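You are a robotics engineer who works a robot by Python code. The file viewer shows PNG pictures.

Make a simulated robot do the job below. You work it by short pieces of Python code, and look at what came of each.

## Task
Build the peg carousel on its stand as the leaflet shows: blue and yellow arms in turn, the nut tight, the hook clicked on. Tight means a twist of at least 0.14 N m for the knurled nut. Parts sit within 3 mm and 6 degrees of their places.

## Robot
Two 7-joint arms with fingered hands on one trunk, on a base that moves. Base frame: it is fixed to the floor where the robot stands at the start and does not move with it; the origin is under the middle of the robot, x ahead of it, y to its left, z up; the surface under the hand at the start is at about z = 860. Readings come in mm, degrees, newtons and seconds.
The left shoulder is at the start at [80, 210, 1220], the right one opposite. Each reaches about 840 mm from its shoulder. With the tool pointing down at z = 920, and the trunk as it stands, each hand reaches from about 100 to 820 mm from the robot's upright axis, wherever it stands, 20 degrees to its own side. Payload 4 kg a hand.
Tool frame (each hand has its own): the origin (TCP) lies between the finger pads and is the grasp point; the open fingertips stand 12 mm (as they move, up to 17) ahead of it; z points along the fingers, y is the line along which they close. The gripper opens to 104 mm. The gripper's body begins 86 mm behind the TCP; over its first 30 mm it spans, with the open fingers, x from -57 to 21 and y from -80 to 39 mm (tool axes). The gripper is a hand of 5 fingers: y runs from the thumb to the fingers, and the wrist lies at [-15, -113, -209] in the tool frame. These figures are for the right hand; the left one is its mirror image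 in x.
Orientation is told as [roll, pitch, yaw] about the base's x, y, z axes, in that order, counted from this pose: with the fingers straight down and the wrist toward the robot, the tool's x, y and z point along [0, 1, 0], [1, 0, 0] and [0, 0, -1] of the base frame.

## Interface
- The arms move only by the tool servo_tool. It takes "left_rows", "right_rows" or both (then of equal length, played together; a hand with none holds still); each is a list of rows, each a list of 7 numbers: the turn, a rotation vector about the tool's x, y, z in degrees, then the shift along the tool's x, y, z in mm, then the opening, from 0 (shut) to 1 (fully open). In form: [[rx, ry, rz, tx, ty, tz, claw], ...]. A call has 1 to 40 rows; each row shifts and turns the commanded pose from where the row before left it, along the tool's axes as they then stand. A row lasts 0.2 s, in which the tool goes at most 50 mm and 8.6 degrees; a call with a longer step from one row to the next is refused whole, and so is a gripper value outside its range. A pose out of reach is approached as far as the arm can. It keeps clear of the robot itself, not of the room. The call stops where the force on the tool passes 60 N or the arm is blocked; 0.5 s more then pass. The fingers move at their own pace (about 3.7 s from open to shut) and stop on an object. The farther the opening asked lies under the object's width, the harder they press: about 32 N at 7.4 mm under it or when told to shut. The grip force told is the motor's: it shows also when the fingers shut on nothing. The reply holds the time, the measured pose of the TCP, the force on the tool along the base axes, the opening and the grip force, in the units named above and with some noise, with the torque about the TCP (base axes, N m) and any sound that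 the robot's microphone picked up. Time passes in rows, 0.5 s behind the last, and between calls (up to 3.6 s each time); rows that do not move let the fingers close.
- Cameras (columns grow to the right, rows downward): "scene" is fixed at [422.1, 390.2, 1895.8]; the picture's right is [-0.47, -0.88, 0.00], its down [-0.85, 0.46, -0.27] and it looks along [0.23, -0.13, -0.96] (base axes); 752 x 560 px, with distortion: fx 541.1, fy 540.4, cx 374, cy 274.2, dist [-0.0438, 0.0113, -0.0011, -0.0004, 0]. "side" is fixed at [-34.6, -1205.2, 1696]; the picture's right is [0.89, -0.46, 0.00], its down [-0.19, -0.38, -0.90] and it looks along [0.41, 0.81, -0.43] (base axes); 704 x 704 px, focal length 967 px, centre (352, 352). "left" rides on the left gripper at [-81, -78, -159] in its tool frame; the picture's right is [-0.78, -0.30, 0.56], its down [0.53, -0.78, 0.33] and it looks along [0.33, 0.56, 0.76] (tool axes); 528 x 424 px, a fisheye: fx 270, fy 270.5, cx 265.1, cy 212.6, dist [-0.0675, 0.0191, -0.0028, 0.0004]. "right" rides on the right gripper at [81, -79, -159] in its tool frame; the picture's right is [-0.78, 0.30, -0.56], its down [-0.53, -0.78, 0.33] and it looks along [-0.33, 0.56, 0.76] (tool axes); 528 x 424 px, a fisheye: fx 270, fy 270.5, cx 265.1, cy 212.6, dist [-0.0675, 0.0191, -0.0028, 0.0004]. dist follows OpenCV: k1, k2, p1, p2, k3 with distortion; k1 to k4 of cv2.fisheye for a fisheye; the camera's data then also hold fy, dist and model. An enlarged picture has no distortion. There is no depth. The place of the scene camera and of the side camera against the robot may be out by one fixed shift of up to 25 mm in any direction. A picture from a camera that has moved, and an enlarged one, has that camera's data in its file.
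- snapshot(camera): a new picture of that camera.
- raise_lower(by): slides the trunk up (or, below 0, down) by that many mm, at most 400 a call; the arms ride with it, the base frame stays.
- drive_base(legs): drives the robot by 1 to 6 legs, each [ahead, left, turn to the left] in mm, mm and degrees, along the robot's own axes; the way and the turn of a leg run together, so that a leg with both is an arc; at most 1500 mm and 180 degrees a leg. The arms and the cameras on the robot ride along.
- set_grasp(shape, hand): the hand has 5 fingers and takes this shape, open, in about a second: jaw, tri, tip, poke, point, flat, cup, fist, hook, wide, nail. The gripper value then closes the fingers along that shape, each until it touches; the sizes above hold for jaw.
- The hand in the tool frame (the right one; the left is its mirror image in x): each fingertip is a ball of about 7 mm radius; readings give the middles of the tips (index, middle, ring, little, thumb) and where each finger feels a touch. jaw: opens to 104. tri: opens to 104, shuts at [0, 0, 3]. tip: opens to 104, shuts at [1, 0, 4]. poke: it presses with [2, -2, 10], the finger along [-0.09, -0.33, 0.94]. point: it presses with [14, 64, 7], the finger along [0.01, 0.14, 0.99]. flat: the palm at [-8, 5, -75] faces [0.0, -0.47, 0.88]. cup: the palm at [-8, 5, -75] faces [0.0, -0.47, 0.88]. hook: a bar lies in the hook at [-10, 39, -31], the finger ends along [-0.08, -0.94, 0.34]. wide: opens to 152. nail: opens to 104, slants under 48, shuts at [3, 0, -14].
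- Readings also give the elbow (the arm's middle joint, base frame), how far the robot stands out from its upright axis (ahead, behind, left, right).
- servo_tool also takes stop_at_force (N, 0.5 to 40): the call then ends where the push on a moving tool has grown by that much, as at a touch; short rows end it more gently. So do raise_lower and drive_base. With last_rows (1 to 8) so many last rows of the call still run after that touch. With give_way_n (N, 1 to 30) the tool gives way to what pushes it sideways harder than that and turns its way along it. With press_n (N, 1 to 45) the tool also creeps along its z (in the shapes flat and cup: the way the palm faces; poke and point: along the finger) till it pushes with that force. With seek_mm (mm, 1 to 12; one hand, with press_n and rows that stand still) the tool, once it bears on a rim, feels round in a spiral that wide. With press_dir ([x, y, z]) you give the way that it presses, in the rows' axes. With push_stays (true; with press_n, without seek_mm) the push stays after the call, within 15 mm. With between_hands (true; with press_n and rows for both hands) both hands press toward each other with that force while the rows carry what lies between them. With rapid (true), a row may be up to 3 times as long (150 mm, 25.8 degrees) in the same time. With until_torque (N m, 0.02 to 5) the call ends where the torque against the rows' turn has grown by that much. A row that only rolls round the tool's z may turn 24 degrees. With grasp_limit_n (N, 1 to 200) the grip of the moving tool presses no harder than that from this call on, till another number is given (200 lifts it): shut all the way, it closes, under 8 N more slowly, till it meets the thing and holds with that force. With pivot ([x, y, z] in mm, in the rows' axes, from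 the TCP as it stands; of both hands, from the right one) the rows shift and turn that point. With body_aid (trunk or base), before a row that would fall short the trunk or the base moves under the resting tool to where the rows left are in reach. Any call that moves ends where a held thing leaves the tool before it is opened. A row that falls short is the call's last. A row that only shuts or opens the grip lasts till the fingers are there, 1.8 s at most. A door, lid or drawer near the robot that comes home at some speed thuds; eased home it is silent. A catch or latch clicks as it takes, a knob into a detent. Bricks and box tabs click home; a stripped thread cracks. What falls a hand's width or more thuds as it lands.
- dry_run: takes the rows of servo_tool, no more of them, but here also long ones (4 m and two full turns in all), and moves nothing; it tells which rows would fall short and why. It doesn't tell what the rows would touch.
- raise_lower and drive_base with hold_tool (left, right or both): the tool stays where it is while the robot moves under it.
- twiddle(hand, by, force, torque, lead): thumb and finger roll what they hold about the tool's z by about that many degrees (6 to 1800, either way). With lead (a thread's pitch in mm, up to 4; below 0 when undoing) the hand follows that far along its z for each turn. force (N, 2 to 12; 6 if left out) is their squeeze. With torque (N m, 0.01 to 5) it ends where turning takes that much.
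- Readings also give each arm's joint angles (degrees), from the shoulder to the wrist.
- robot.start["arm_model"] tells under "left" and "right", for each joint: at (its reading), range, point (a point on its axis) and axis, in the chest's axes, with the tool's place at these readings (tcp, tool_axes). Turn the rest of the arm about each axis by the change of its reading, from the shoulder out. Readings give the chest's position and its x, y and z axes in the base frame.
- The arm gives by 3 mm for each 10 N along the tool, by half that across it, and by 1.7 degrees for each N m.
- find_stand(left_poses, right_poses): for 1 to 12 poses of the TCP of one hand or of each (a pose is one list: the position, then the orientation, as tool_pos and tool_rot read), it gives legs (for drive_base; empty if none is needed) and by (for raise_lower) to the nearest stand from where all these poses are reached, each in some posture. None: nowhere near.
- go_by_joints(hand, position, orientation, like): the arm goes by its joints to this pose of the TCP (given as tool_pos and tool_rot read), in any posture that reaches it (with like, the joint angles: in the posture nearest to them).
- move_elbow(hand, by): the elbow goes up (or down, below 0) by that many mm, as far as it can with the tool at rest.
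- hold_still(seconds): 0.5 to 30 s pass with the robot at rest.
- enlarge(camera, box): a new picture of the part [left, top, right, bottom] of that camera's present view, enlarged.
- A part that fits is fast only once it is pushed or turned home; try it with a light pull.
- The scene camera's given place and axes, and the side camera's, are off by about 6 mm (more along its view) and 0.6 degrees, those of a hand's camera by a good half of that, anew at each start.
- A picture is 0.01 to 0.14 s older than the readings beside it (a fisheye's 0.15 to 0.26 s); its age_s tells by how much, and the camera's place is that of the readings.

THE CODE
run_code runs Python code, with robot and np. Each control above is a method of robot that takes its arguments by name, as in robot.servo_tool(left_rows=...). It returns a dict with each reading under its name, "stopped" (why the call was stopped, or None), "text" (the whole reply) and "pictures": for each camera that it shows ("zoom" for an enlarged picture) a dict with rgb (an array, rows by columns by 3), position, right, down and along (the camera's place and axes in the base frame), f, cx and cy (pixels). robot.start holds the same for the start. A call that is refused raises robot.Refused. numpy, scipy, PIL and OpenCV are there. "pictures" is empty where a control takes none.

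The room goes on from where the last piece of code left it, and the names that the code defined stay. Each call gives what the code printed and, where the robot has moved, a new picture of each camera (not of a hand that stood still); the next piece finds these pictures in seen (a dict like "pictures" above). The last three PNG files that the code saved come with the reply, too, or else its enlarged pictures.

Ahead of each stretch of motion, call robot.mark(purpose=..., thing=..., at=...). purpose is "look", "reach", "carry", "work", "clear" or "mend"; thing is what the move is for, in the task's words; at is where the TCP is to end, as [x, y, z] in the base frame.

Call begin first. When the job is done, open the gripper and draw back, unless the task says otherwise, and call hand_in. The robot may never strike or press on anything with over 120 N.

Request:
begin()

```text
The code runs in /workdir/runs/start0.
time: 0.0
left_tool_pos: [423.9, 278.0, 1190.8]
left_tool_rot: [-0.1, 0.1, 0.0]
left_contact_force: [-0.1, -0.6, 0.3]
left_torque: [0.02, -0.02, -0.02]
left_grip_width: 103.7
left_finger_force: 0.0
left_shape: jaw
left_fingertips: [[-5.5, 56.7, 3.0], [11.2, 59.0, 3.7], [27.8, 59.7, 0.2], [43.6, 56.7, -18.8], [0.5, -59.1, 1.4]]
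left_joint angles: [58.2, 83.8, -36.9, 111.9, 73.3, -115.4, 36.8]
left_elbow: [227.3, 470.7, 1172.4]
right_tool_pos: [529.6, -73.0, 1189.4]
right_tool_rot: [-0.1, 0.1, 0.0]
right_contact_force: [0.1, 0.4, 0.5]
right_torque: [0.01, 0.04, 0.0]
right_grip_width: 103.5
right_finger_force: 0.1
right_shape: jaw
right_fingertips: [[6.9, 57.8, 2.8], [-11.0, 59.1, 3.6], [-28.3, 58.8, -0.6], [-42.9, 56.7, -18.3], [0.5, -58.9, 2.3]]
right_joint angles: [-40.1, 76.7, 26.0, 89.9, -45.4, -115.4, -12.8]
right_elbow: [293.2, -16.9, 1134.5]
trunk travel left (down, up): [-595.0, 245.0]
robot x, y, heading: [1.1, 2.8, -0.3]
stands out: [605.0, 270.0, 547.0, 299.0]
chest position: [2.8, 1.9, 1219.8]
chest axes: [[1.0, 0.0, -0.0026], [0.0, 1.0, -0.0014], [0.0026, 0.0014, 1.0]]
at 0 s; pictures: scene, right, left, side
```

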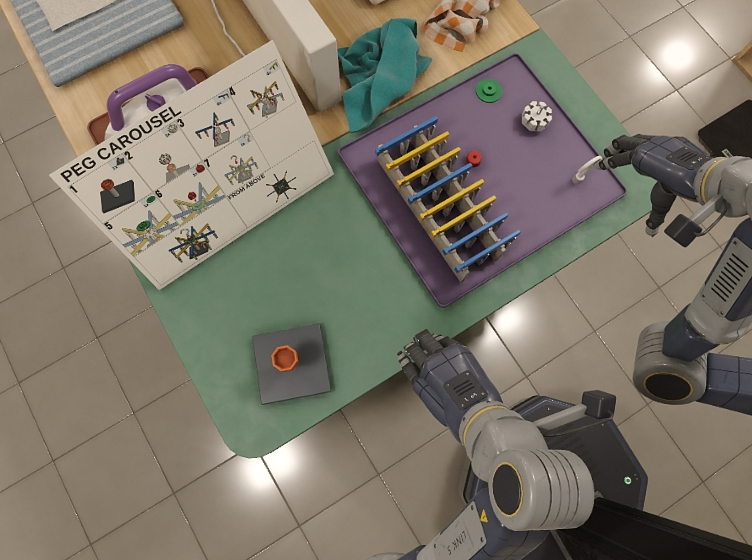

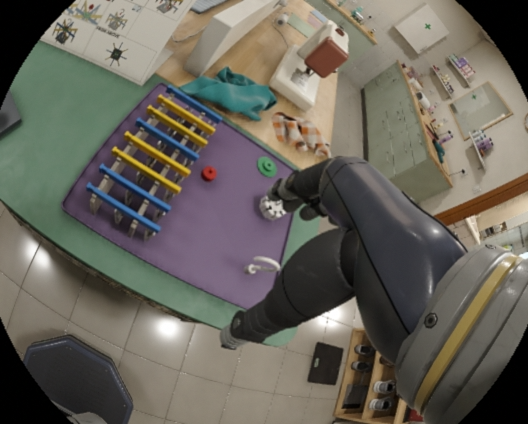

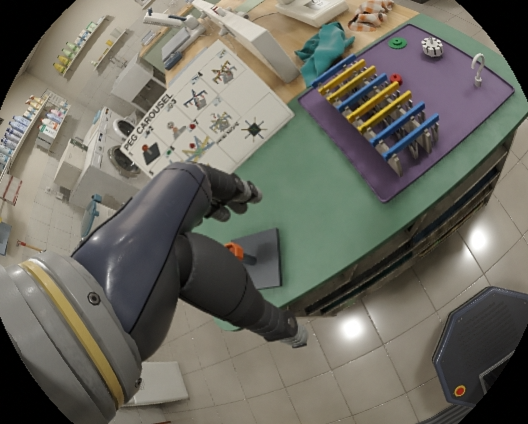

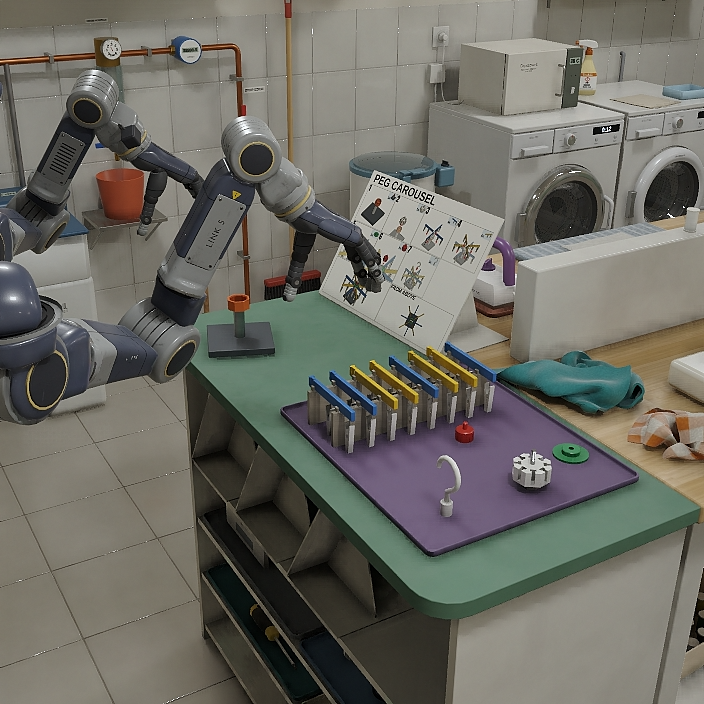

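```python
from PIL import Image
import cv2
def zoom(cam,box,name=None):
    r=robot.enlarge(camera=cam,box=box)
    p=r['pictures']['zoom']
    if name: Image.fromarray(p['rgb']).save(name)
    return p
p=zoom('scene',[50,90,200,240],'a.png'); print(p['rgb'].shape,{k:v for k,v in p.items() if k!='rgb'})
p=zoom('scene',[170,40,320,190],'b.png')
p=zoom('scene',[110,160,240,290],'c.png')
print(robot.start.keys()); print(robot.start['arm_model'])
```

```text
(561, 752, 3) {'position': array([ 422.1,  390.2, 1895.8]), 'right': array([-0.4725, -0.8813,  0.    ]), 'down': array([-0.8496,  0.4555, -0.266 ]), 'along': array([ 0.2344, -0.1257, -0.964 ]), 'f': 1981.7, 'cx': 1299.6, 'cy': 686.3, 'age_s': 0.026}
dict_keys(['stopped', 'text', 'time', 'left_tool_pos', 'left_tool_rot', 'left_contact_force', 'left_torque', 'left_grip_width', 'left_finger_force', 'left_shape', 'left_fingertips', 'left_joint angles', 'left_elbow', 'right_tool_pos', 'right_tool_rot', 'right_contact_force', 'right_torque', 'right_grip_width', 'right_finger_force', 'right_shape', 'right_fingertips', 'right_joint angles', 'right_elbow', 'trunk travel left (down, up)', 'robot x, y, heading', 'stands out', 'chest position', 'chest axes', 'pictures', 'arm_model'])
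{'left': {'at': [58.19, 83.82, -36.9, 111.94, 73.25, -115.39, 36.81], 'range': [[-107.0, 107.0], [-66.0, 124.0], [-147.0, 147.0], [2.0, 147.0], [-164.0, 164.0], [-115.0, 115.0], [-172.0, 172.0]], 'point': [[76.6, 208.2, 70.6], [76.8, 208.3, 0.6], [124.0, 284.4, -8.9], [223.1, 466.7, -46.9], [239.7, 400.8, 23.8], [304.5, 290.1, 182.5], [346.8, 290.2, 126.7]], 'axis': [[-0.0026, -0.0014, 1.0], [0.8498, -0.5272, 0.0015], [-0.5244, -0.845, 0.1051], [0.6471, -0.4756, -0.5959], [-0.3175, 0.5425, -0.7778], [-0.4773, -0.8002, -0.3632], [-0.6041, -0.0014, 0.7969]], 'slides': [False, False, False, False, False, False, False], 'tcp': [418.5, 275.5, -26.5], 'tool_axes': [[-0.0002, 1.0, 0.0016], [1.0, 0.0002, 0.0029], [0.0029, 0.0016, -1.0]]}, 'right': {'at': [-40.12, 76.68, 26.05, 89.86, -45.44, -115.45, -12.85], 'range': [[-107.0, 107.0], [-66.0, 124.0], [-147.0, 147.0], [2.0, 147.0], [-164.0, 164.0], [-115.0, 115.0], [-172.0, 172.0]], 'point': [[76.7, -211.8, 70.0], [76.8, -211.7, 0.0], [143.9, -155.2, -20.5], [291.5, -19.4, -85.8], [318.9, -51.3, 2.8], [408.8, -92.5, 181.2], [451.2, -92.5, 125.4]], 'axis': [[0.0026, 0.0014, -1.0], [0.6444, -0.7647, 0.0006], [0.7447, 0.6274, -0.2277], [0.5027, -0.7516, -0.427], [0.4408, -0.2021, 0.8746], [-0.1772, -0.9747, -0.1359], [0.6051, 0.001, -0.7961]], 'slides': [False, False, False, False, False, False, False], 'tcp': [523.2, -77.3, -27.6], 'tool_axes': [[0.0002, 1.0, 0.0014], [1.0, -0.0002, 0.0042], [0.0042, 0.0014, -1.0]]}}
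at 0 s; pictures: a.png, b.png, c.png
```

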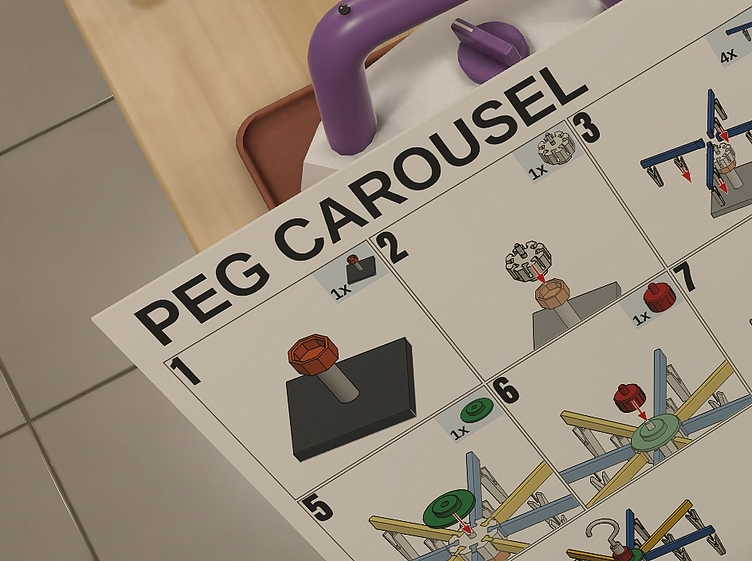

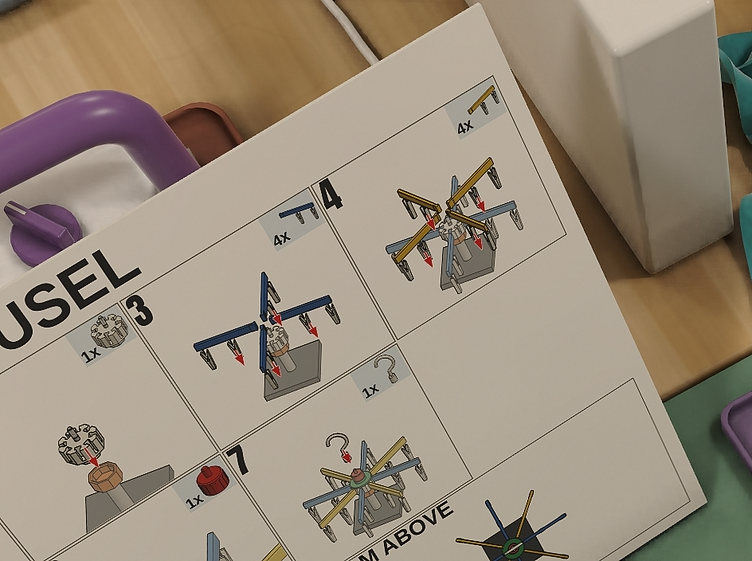

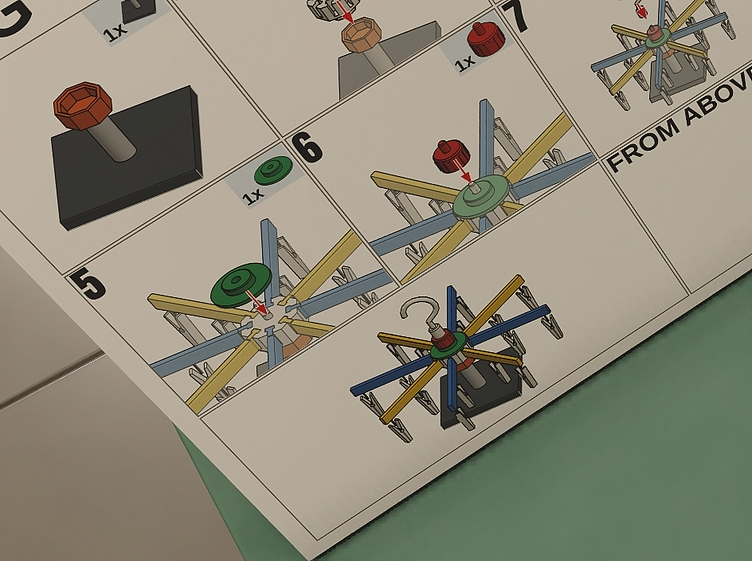

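```python
p=zoom('scene',[180,85,260,155],'a.png')
p=zoom('scene',[235,60,305,125],'b.png')
p=zoom('scene',[220,130,310,210],'c.png')
```

```text
at 0 s; pictures: a.png, b.png, c.png
```

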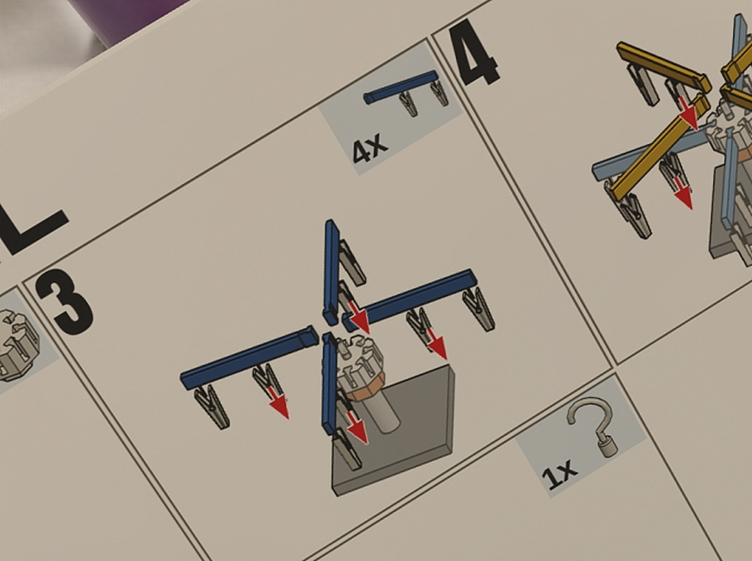

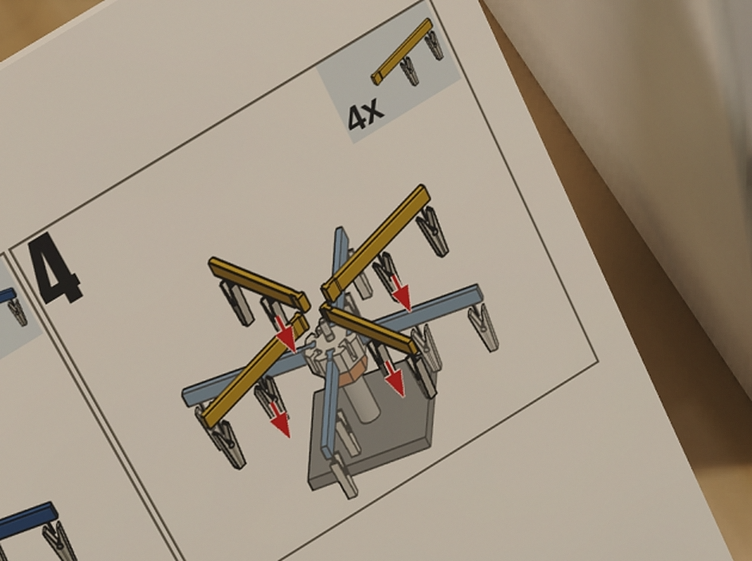

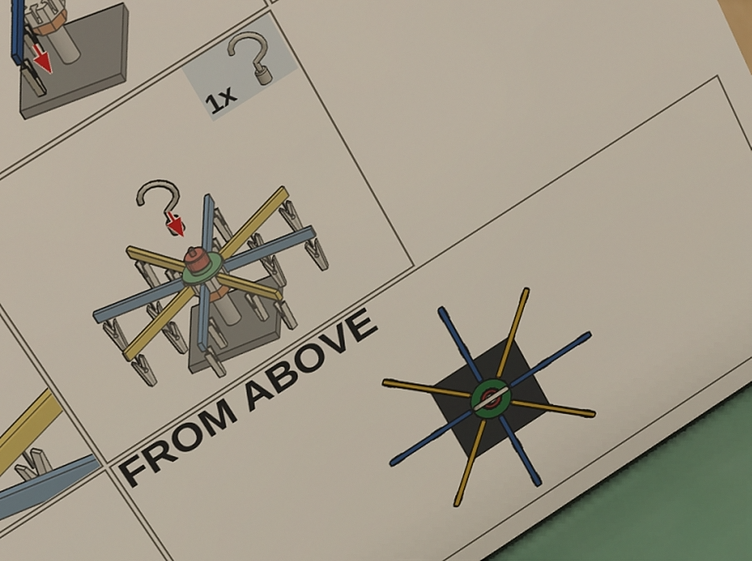

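```python
p=zoom('side',[295,330,415,460],'a.png')
p=zoom('side',[385,325,505,450],'b.png')
p=zoom('side',[490,420,600,510],'c.png')
```

```text
at 0 s; pictures: a.png, b.png, c.png
```

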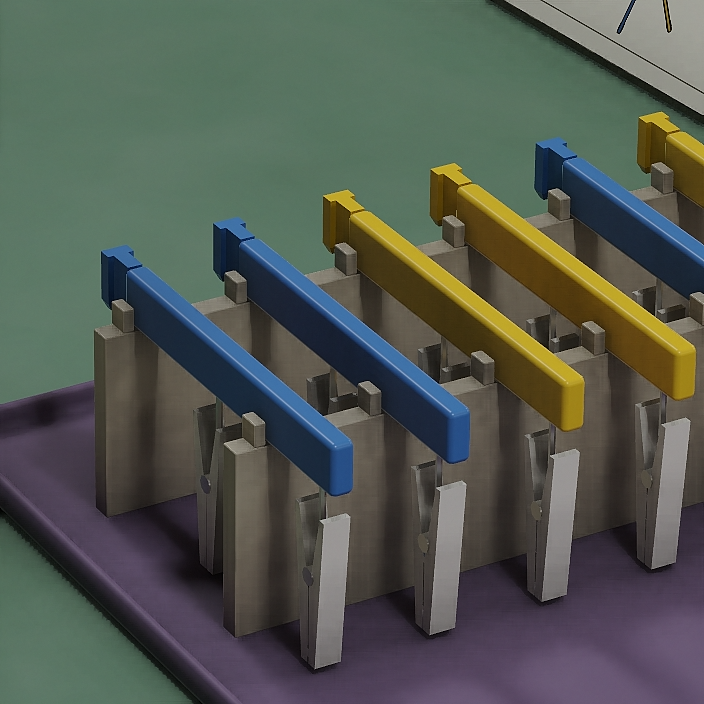

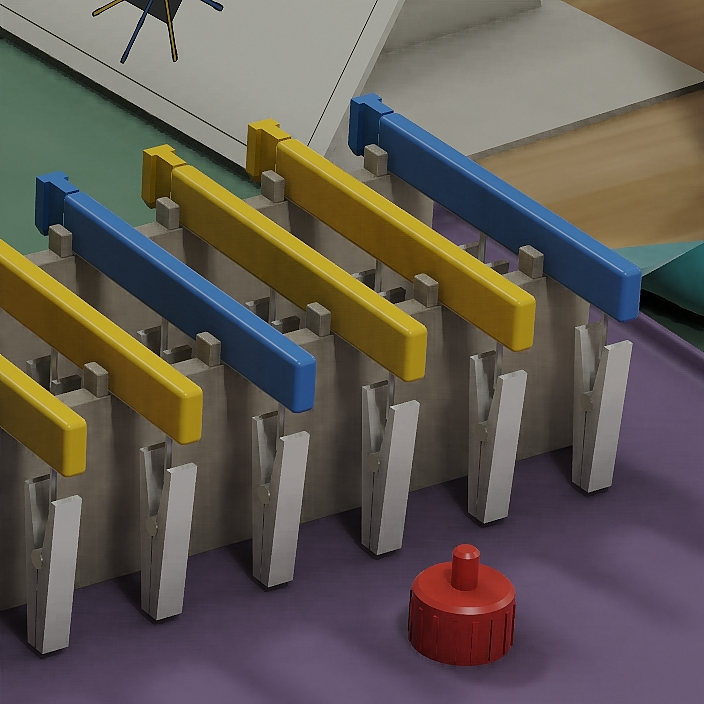

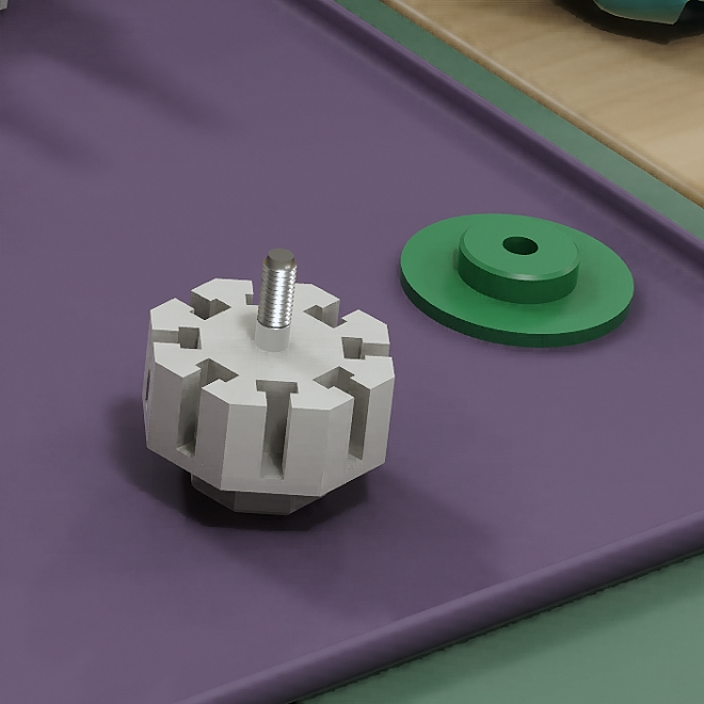

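```python
p=zoom('scene',[370,110,495,204],'a.png')
p=zoom('scene',[405,185,530,285],'b.png')
p=zoom('scene',[460,70,585,170],'c.png')
```

```text
at 0 s; pictures: a.png, b.png, c.png
```

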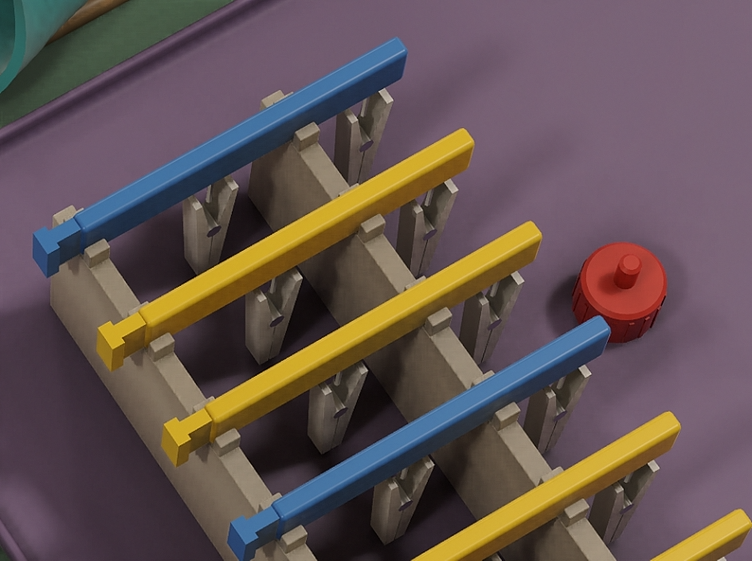

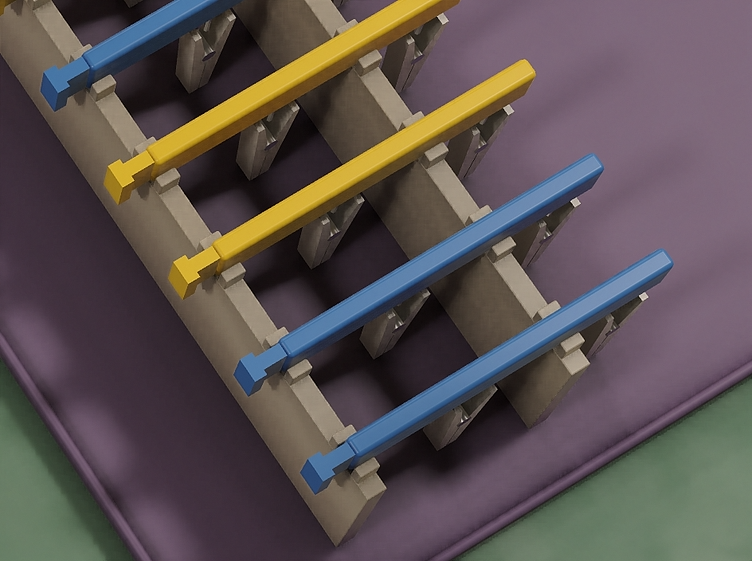

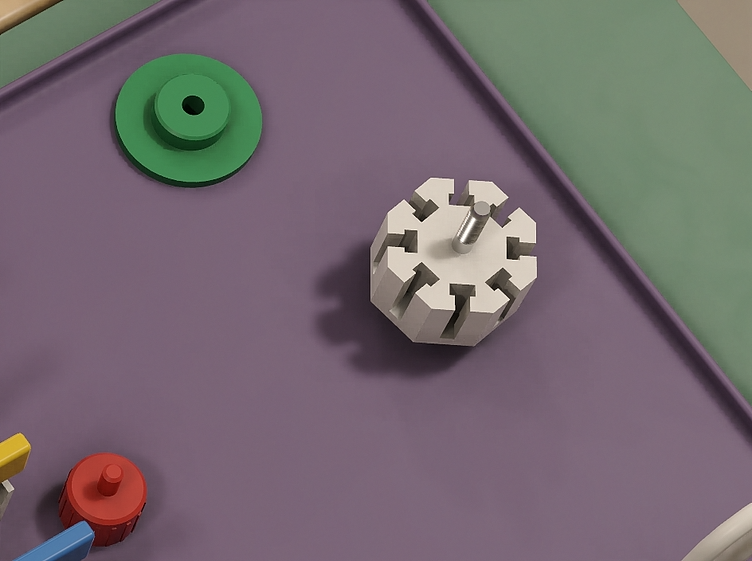

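```python
p=zoom('scene',[230,312,355,410],'a.png')
p=zoom('side',[190,270,300,380],'b.png')
p=zoom('side',[400,430,510,540],'c.png')
```

```text
at 0 s; pictures: a.png, b.png, c.png
```

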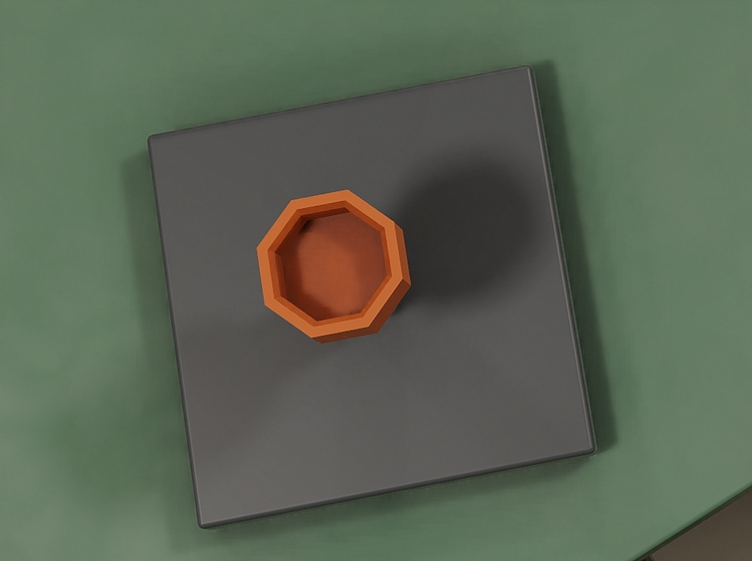

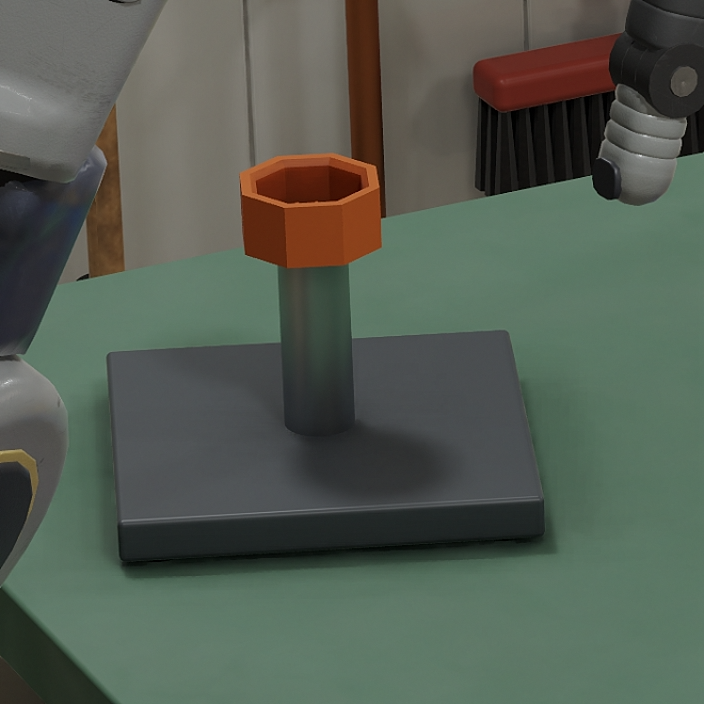

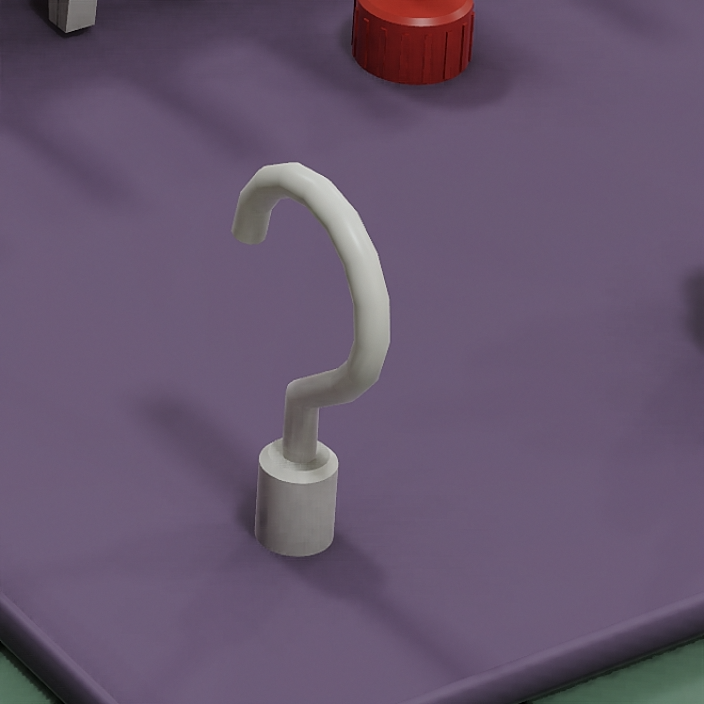

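```python
import pickle
PICS={}
def Z(key,cam,box,save=None):
    r=robot.enlarge(camera=cam,box=[int(round(b)) for b in box])
    p=dict(r['pictures']['zoom']); p['cam']=cam; p['box']=box
    for k in ('left_tool_pos','left_tool_rot','right_tool_pos','right_tool_rot'):
        if k in r: p[k]=r[k]
    PICS[key]=p
    if save: Image.fromarray(p['rgb']).save(save)
    return p
def info(p): return {k:v for k,v in p.items() if k!='rgb'}
print(info(Z('r0a','right',[215,140,320,230],'a.png')))
print(info(Z('r0b','right',[75,140,200,245],'b.png')))
print(info(Z('l0a','left',[200,210,305,295],'c.png')))
for k,v in robot.start['pictures'].items(): print(k,info(v))
```

```text
{'position': array([ 451.8,    7.3, 1348. ]), 'right': array([ 0.2958, -0.7759,  0.5571]), 'down': array([-0.7768, -0.5349, -0.3325]), 'along': array([ 0.556 , -0.3344, -0.761 ]), 'f': 1297.5, 'cx': 251.6, 'cy': 403.9, 'age_s': 0.19, 'cam': 'right', 'box': [215, 140, 320, 230]}
{'position': array([ 451.8,    7.3, 1348. ]), 'right': array([ 0.2958, -0.7759,  0.5571]), 'down': array([-0.7768, -0.5349, -0.3325]), 'along': array([ 0.556 , -0.3344, -0.761 ]), 'f': 779.2, 'cx': 720.8, 'cy': 342.0, 'age_s': 0.19, 'cam': 'right', 'box': [75, 140, 200, 245]}
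{'position': array([ 347.9,  198.1, 1348.8]), 'right': array([-0.2967, -0.776 , -0.5565]), 'down': array([-0.7763,  0.5355, -0.3327]), 'along': array([ 0.5562,  0.3333, -0.7613]), 'f': 1283.0, 'cx': 329.3, 'cy': 62.0, 'age_s': 0.207, 'cam': 'left', 'box': [200, 210, 305, 295]}
scene {'position': array([ 422.1,  390.2, 1895.8]), 'right': array([-0.4725, -0.8813,  0.    ]), 'down': array([-0.8496,  0.4555, -0.266 ]), 'along': array([ 0.2344, -0.1257, -0.964 ]), 'f': 541.1, 'cx': 374.0, 'cy': 274.2, 'fy': 540.4, 'dist': array([-0.0438,  0.0113, -0.0011, -0.0004,  0.    ]), 'model': 'radial', 'age_s': 0.026}
right {'position': array([ 451.8,    7.3, 1348. ]), 'right': array([ 0.2958, -0.7759,  0.5571]), 'down': array([-0.7768, -0.5349, -0.3325]), 'along': array([ 0.556 , -0.3344, -0.761 ]), 'f': 270.0, 'cx': 265.1, 'cy': 212.6, 'fy': 270.5, 'dist': array([-0.0675,  0.0191, -0.0028,  0.0004]), 'model': 'fisheye', 'age_s': 0.19}
left {'position': array([ 347.9,  198.1, 1348.8]), 'right': array([-0.2967, -0.776 , -0.5565]), 'down': array([-0.7763,  0.5355, -0.3327]), 'along': array([ 0.5562,  0.3333, -0.7613]), 'f': 270.0, 'cx': 265.1, 'cy': 212.6, 'fy': 270.5, 'dist': array([-0.0675,  0.0191, -0.0028,  0.0004]), 'model': 'fisheye', 'age_s': 0.207}
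side {'position': array([  -34.6, -1205.2,  1696. ]), 'right': array([ 0.8904, -0.4551,  0.    ]), 'down': array([-0.1941, -0.3798, -0.9045]), 'along': array([ 0.4117,  0.8054, -0.4265]), 'f': 967.1, 'cx': 352.0, 'cy': 352.0, 'age_s': 0.052}
at 0 s; pictures: a.png, b.png, c.png
```

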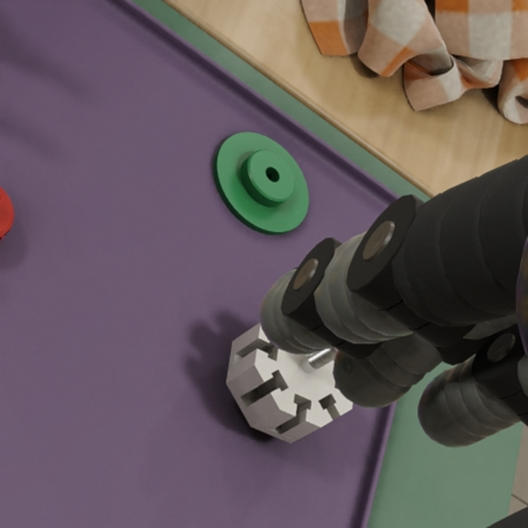

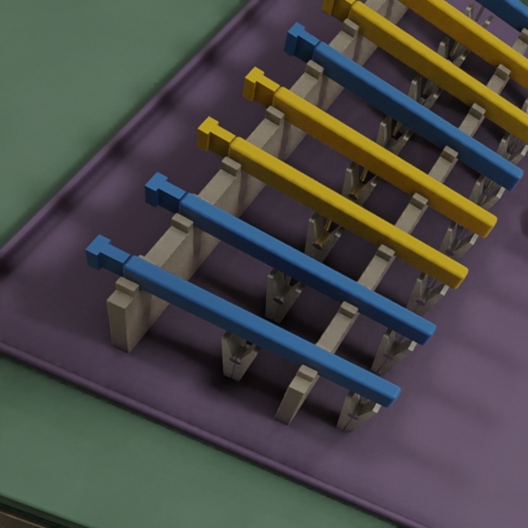

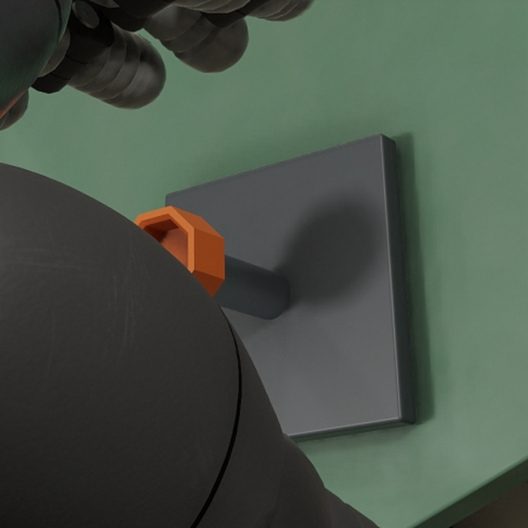

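```python
Z('sc_rackA','scene',[370,110,495,204]);Z('sc_rackB','scene',[405,185,530,285]);Z('sc_hub','scene',[460,70,585,170]);Z('sc_stand','scene',[230,312,355,410])
Z('si_rackB','side',[295,330,415,460]);Z('si_rackA','side',[385,325,505,450]);Z('si_hub','side',[490,420,600,510]);Z('si_stand','side',[190,270,300,380]);Z('si_hook','side',[400,430,510,540])
Z('l0b','left',[380,20,460,95],'a.png')
Z('l0c','left',[360,85,445,170],'b.png')
Z('r0c','right',[140,80,230,190],'c.png')
```

```text
at 0 s; pictures: a.png, b.png, c.png
```

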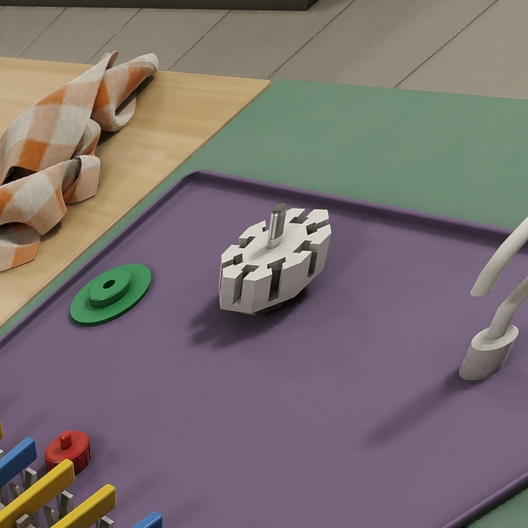

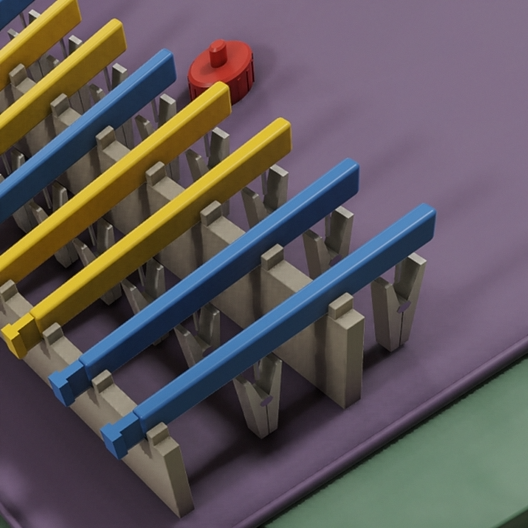

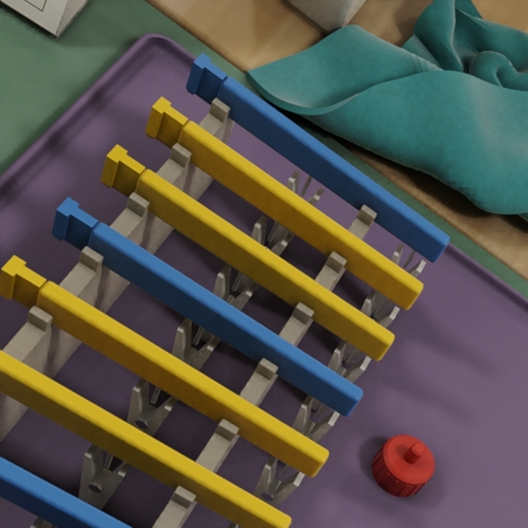

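```python
from scipy.spatial.transform import Rotation as Rot
from scipy.optimize import least_squares
np.set_printoptions(precision=2,suppress=True,linewidth=160)
def camR(p):
    R=np.array([p['right'],p['down'],p['along']]).T
    u,s,vt=np.linalg.svd(R); return u@vt
CORR={c:np.zeros(6) for c in ('scene','side','left','right')}  # camera-frame rotvec (deg), shift (mm)
def campose(p,corr=None):
    c=(CORR if corr is None else corr)[p['cam']]
    R=camR(p); return R@Rot.from_rotvec(np.radians(c[:3])).as_matrix(), np.array(p['position'])+R@c[3:]
def proj(p,X,corr=None):
    R,t=campose(p,corr); q=(np.atleast_2d(X)-t)@R
    return np.squeeze(np.c_[p['cx']+p['f']*q[:,0]/q[:,2],p['cy']+p['f']*q[:,1]/q[:,2]])
def ray(p,uv,corr=None):
    R,t=campose(p,corr); d=R@np.array([(uv[0]-p['cx'])/p['f'],(uv[1]-p['cy'])/p['f'],1]); return t,d/np.linalg.norm(d)
def onz(p,uv,z):
    if isinstance(p,str): p=PICS[p]
    t,d=ray(p,uv); return t+d*(z-t[2])/d[2]
def tri(obs,corr=None):
    A=np.zeros((3,3));b=np.zeros(3);rs=[]
    for k,uv in obs:
        t,d=ray(PICS[k],uv,corr);M=np.eye(3)-np.outer(d,d);A+=M;b+=M@t;rs.append((t,M))
    X=np.linalg.solve(A,b); return X,np.array([np.linalg.norm(M@(X-t)) for t,M in rs])
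F={}
F['stud']=[('sc_hub',(482,208)),('si_hub',(280,256)),('l0b',(281,207))]
F['dischole']=[('sc_hub',(193,105)),('si_hub',(520,245)),('l0b',(109,284)),('r0a',(273,174))]
F['nutpin']=[('sc_hub',(112,473)),('si_rackA',(466,549)),('l0c',(218,44)),('r0c',(417,446))]
F['h0']=[('sc_rackB',(313,466)),('si_rackB',(117,250)),('l0c',(112,433)),('r0b',(98,246))]
F['h1']=[('sc_rackB',(246,369)),('si_rackB',(229,222)),('l0c',(60,381)),('r0b',(156,183))]
F['h7']=[('sc_rackA',(45,238)),('si_rackA',(365,98)),('r0c',(203,64))]
F['st1']=[('sc_stand',(531,67)),('si_stand',(543,497)),('l0a',(383,134))]
F['st2']=[('sc_stand',(595,451)),('si_stand',(118,520)),('l0a',(401,421))]
for k,o in F.items(): print(k,*tri(o),*tri(o[:2]), *(tri(o[2:]) if len(o)==4 else ''))
```

```text
stud [ 799.16 -199.68  935.31] [5.96 8.86 3.17] [ 798.89 -199.27  933.11] [7.34 7.34]
dischole [ 911.35 -157.81  886.85] [ 4.68 10.2   2.35  4.2 ] [ 911.11 -156.02  882.54] [7.04 7.04] [ 917.34 -161.32  885.43] [0.61 0.61]
nutpin [783.01 -39.35 907.7 ] [ 4.44 10.46  2.48  4.53] [781.89 -37.22 903.81] [7.09 7.09] [787.92 -41.88 906.84] [0.81 0.81]
h0 [584.79 129.43 960.28] [ 5.2  13.02  3.45  7.26] [581.68 134.3  958.49] [8.26 8.26] [592.32 126.31 953.8 ] [0.06 0.06]
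h1 [623.52 131.47 960.36] [ 5.37 11.81  2.92  7.04] [621.11 136.62 958.39] [7.5 7.5] [631.22 128.31 953.89] [0.24 0.24]
h7 [860.19 144.46 959.03] [5.92 8.28 5.69] [859.82 148.33 958.6 ] [6.41 6.41]
st1 [623.61 391.42 896.19] [ 6.02 11.    9.2 ] [621.85 397.24 893.73] [7.21 7.21]
st2 [503.53 429.79 896.95] [ 5.23 13.86 11.48] [499.67 435.19 895.59] [8.56 8.56]
at 0 s; pictures: none, as the robot has not moved
```

```python
def crop(p,c,half=20,S=8,marks=(),lines=(),gain=1.0,label=None,ticks=True):
    if isinstance(p,str): label=label or p; p=PICS[p]
    cx,cy=int(round(c[0])),int(round(c[1])); n=2*half*S
    M=np.array([[S,0,n/2-S*cx],[0,S,n/2-S*cy]],float)
    im=cv2.warpAffine(p['rgb'],M,(n,n),flags=cv2.INTER_CUBIC)
    if gain!=1: im=(255*(im/255.)**(1/gain)).astype(np.uint8)
    im=np.ascontiguousarray(im)
    T=lambda q:(int(round((M[0,0]*q[0]+M[0,2])*16)),int(round((M[1,1]*q[1]+M[1,2])*16)))
    st=10 if half<=50 else (20 if half<=120 else 50)
    if ticks:
      for x in range((cx-half)//st*st,cx+half+1,st):
        X=int(S*x+M[0,2]); cv2.line(im,(X,0),(X,6),(255,255,0),1); cv2.putText(im,str(x),(X-12,17),0,0.35,(255,255,0),1)
        for y in range((cy-half)//st*st,cy+half+1,st):
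            Y=int(S*y+M[1,2]); cv2.circle(im,(X,Y),1,(0,255,255),-1)
      for y in range((cy-half)//st*st,cy+half+1,st):
        Y=int(S*y+M[1,2]); cv2.line(im,(0,Y),(6,Y),(255,255,0),1); cv2.putText(im,str(y),(7,Y+4),0,0.35,(255,255,0),1)
    for q in marks: cv2.circle(im,T(q),40,(255,0,255),1,cv2.LINE_AA,4)
    for L in lines:
        for a,b in zip(L[:-1],L[1:]): cv2.line(im,T(a),T(b),(255,0,255),1,cv2.LINE_AA,4)
    if label: cv2.putText(im,label,(30,n-6),0,0.5,(255,255,255),1)
    return im
def montage(ims,name,cols=4):
    h=max(i.shape[0] for i in ims);w=max(i.shape[1] for i in ims);rows=-(-len(ims)//cols)
    o=np.zeros((rows*h,min(cols,len(ims))*w,3),np.uint8)
    for i,m in enumerate(ims): o[i//cols*h:i//cols*h+m.shape[0],i%cols*w:i%cols*w+m.shape[1]]=m
    Image.fromarray(o).save(name)
montage([crop('sc_hub',(455,262),100,5)],'a.png')
montage([crop('si_hub',(270,385),150,3)],'b.png')
montage([crop('sc_stand',(333,266),90,4),crop('si_stand',(311,210),90,4)],'c.png')
```

```text
at 0 s; pictures: a.png, b.png, c.png
```

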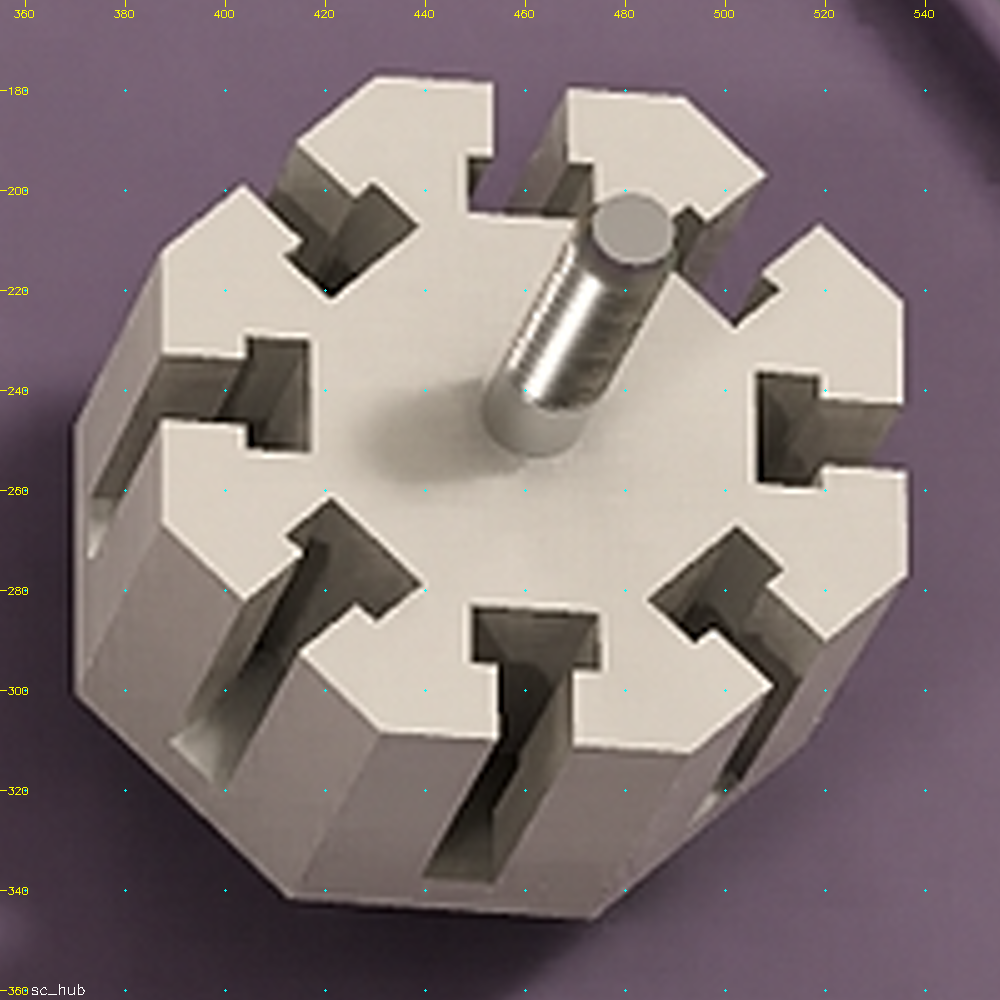

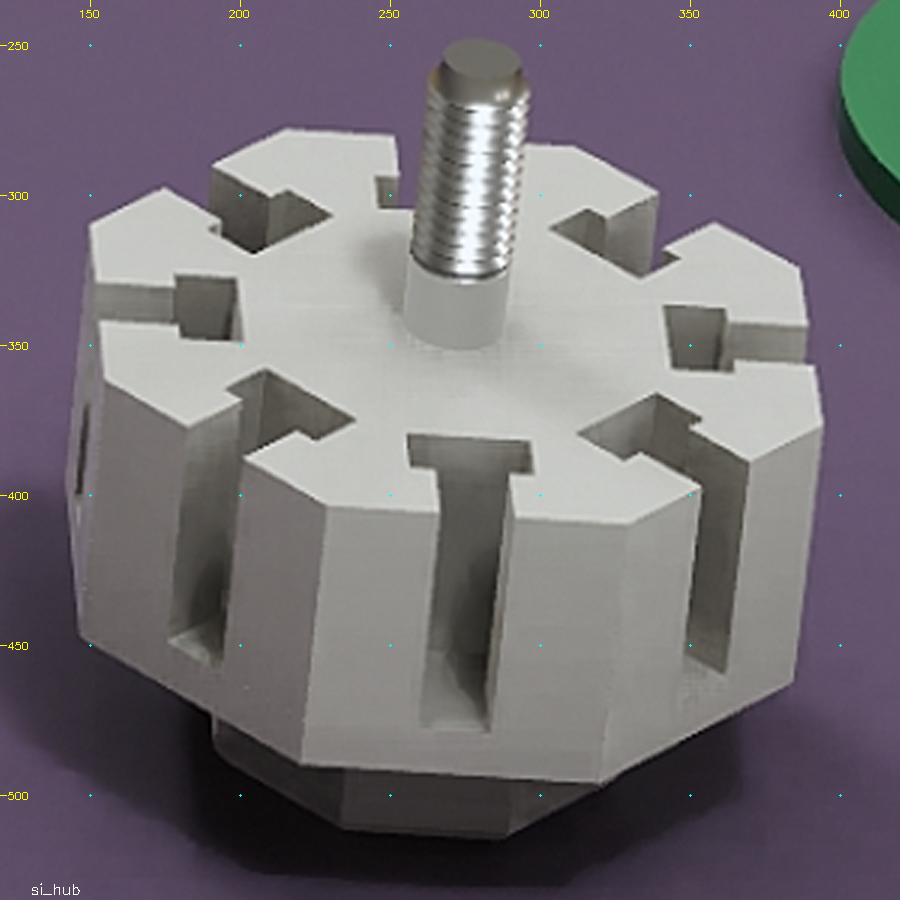

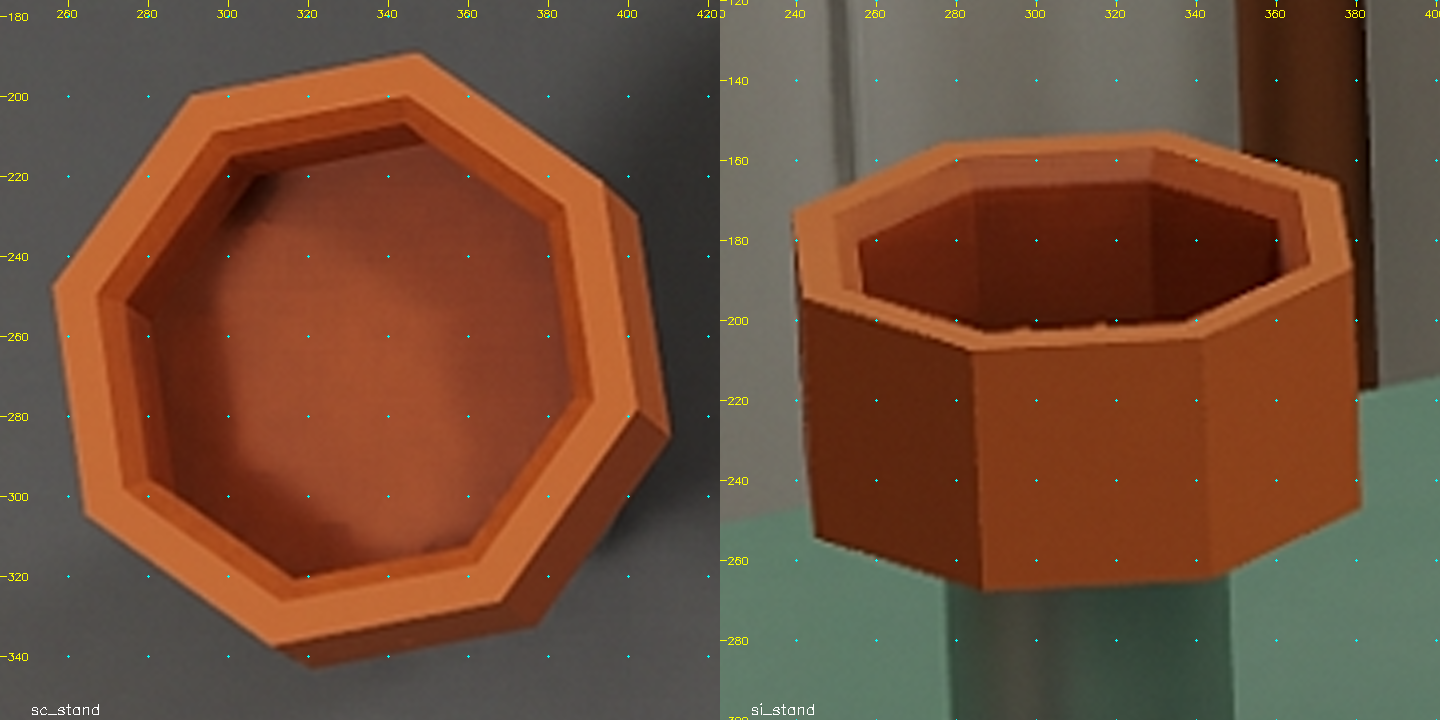

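```python
montage([crop(k,uv,22,8,gain=1.4) for n in ('h0','h1','h7') for k,uv in F[n]],'a.png')
montage([crop(k,uv,22,8,marks=[uv],gain=1.2) for n in ('dischole','nutpin','stud') for k,uv in F[n]],'b.png')
F['st3']=[('sc_stand',(149,137)),('si_stand',(508,331))]
F['st4']=[('sc_stand',(199,526)),('si_stand',(107,353))]
montage([crop(k,uv,22,8,marks=[uv],gain=1.4) for n in ('st1','st2','st3','st4') for k,uv in F[n]],'c.png')
```

```text
at 0 s; pictures: a.png, b.png, c.png
```

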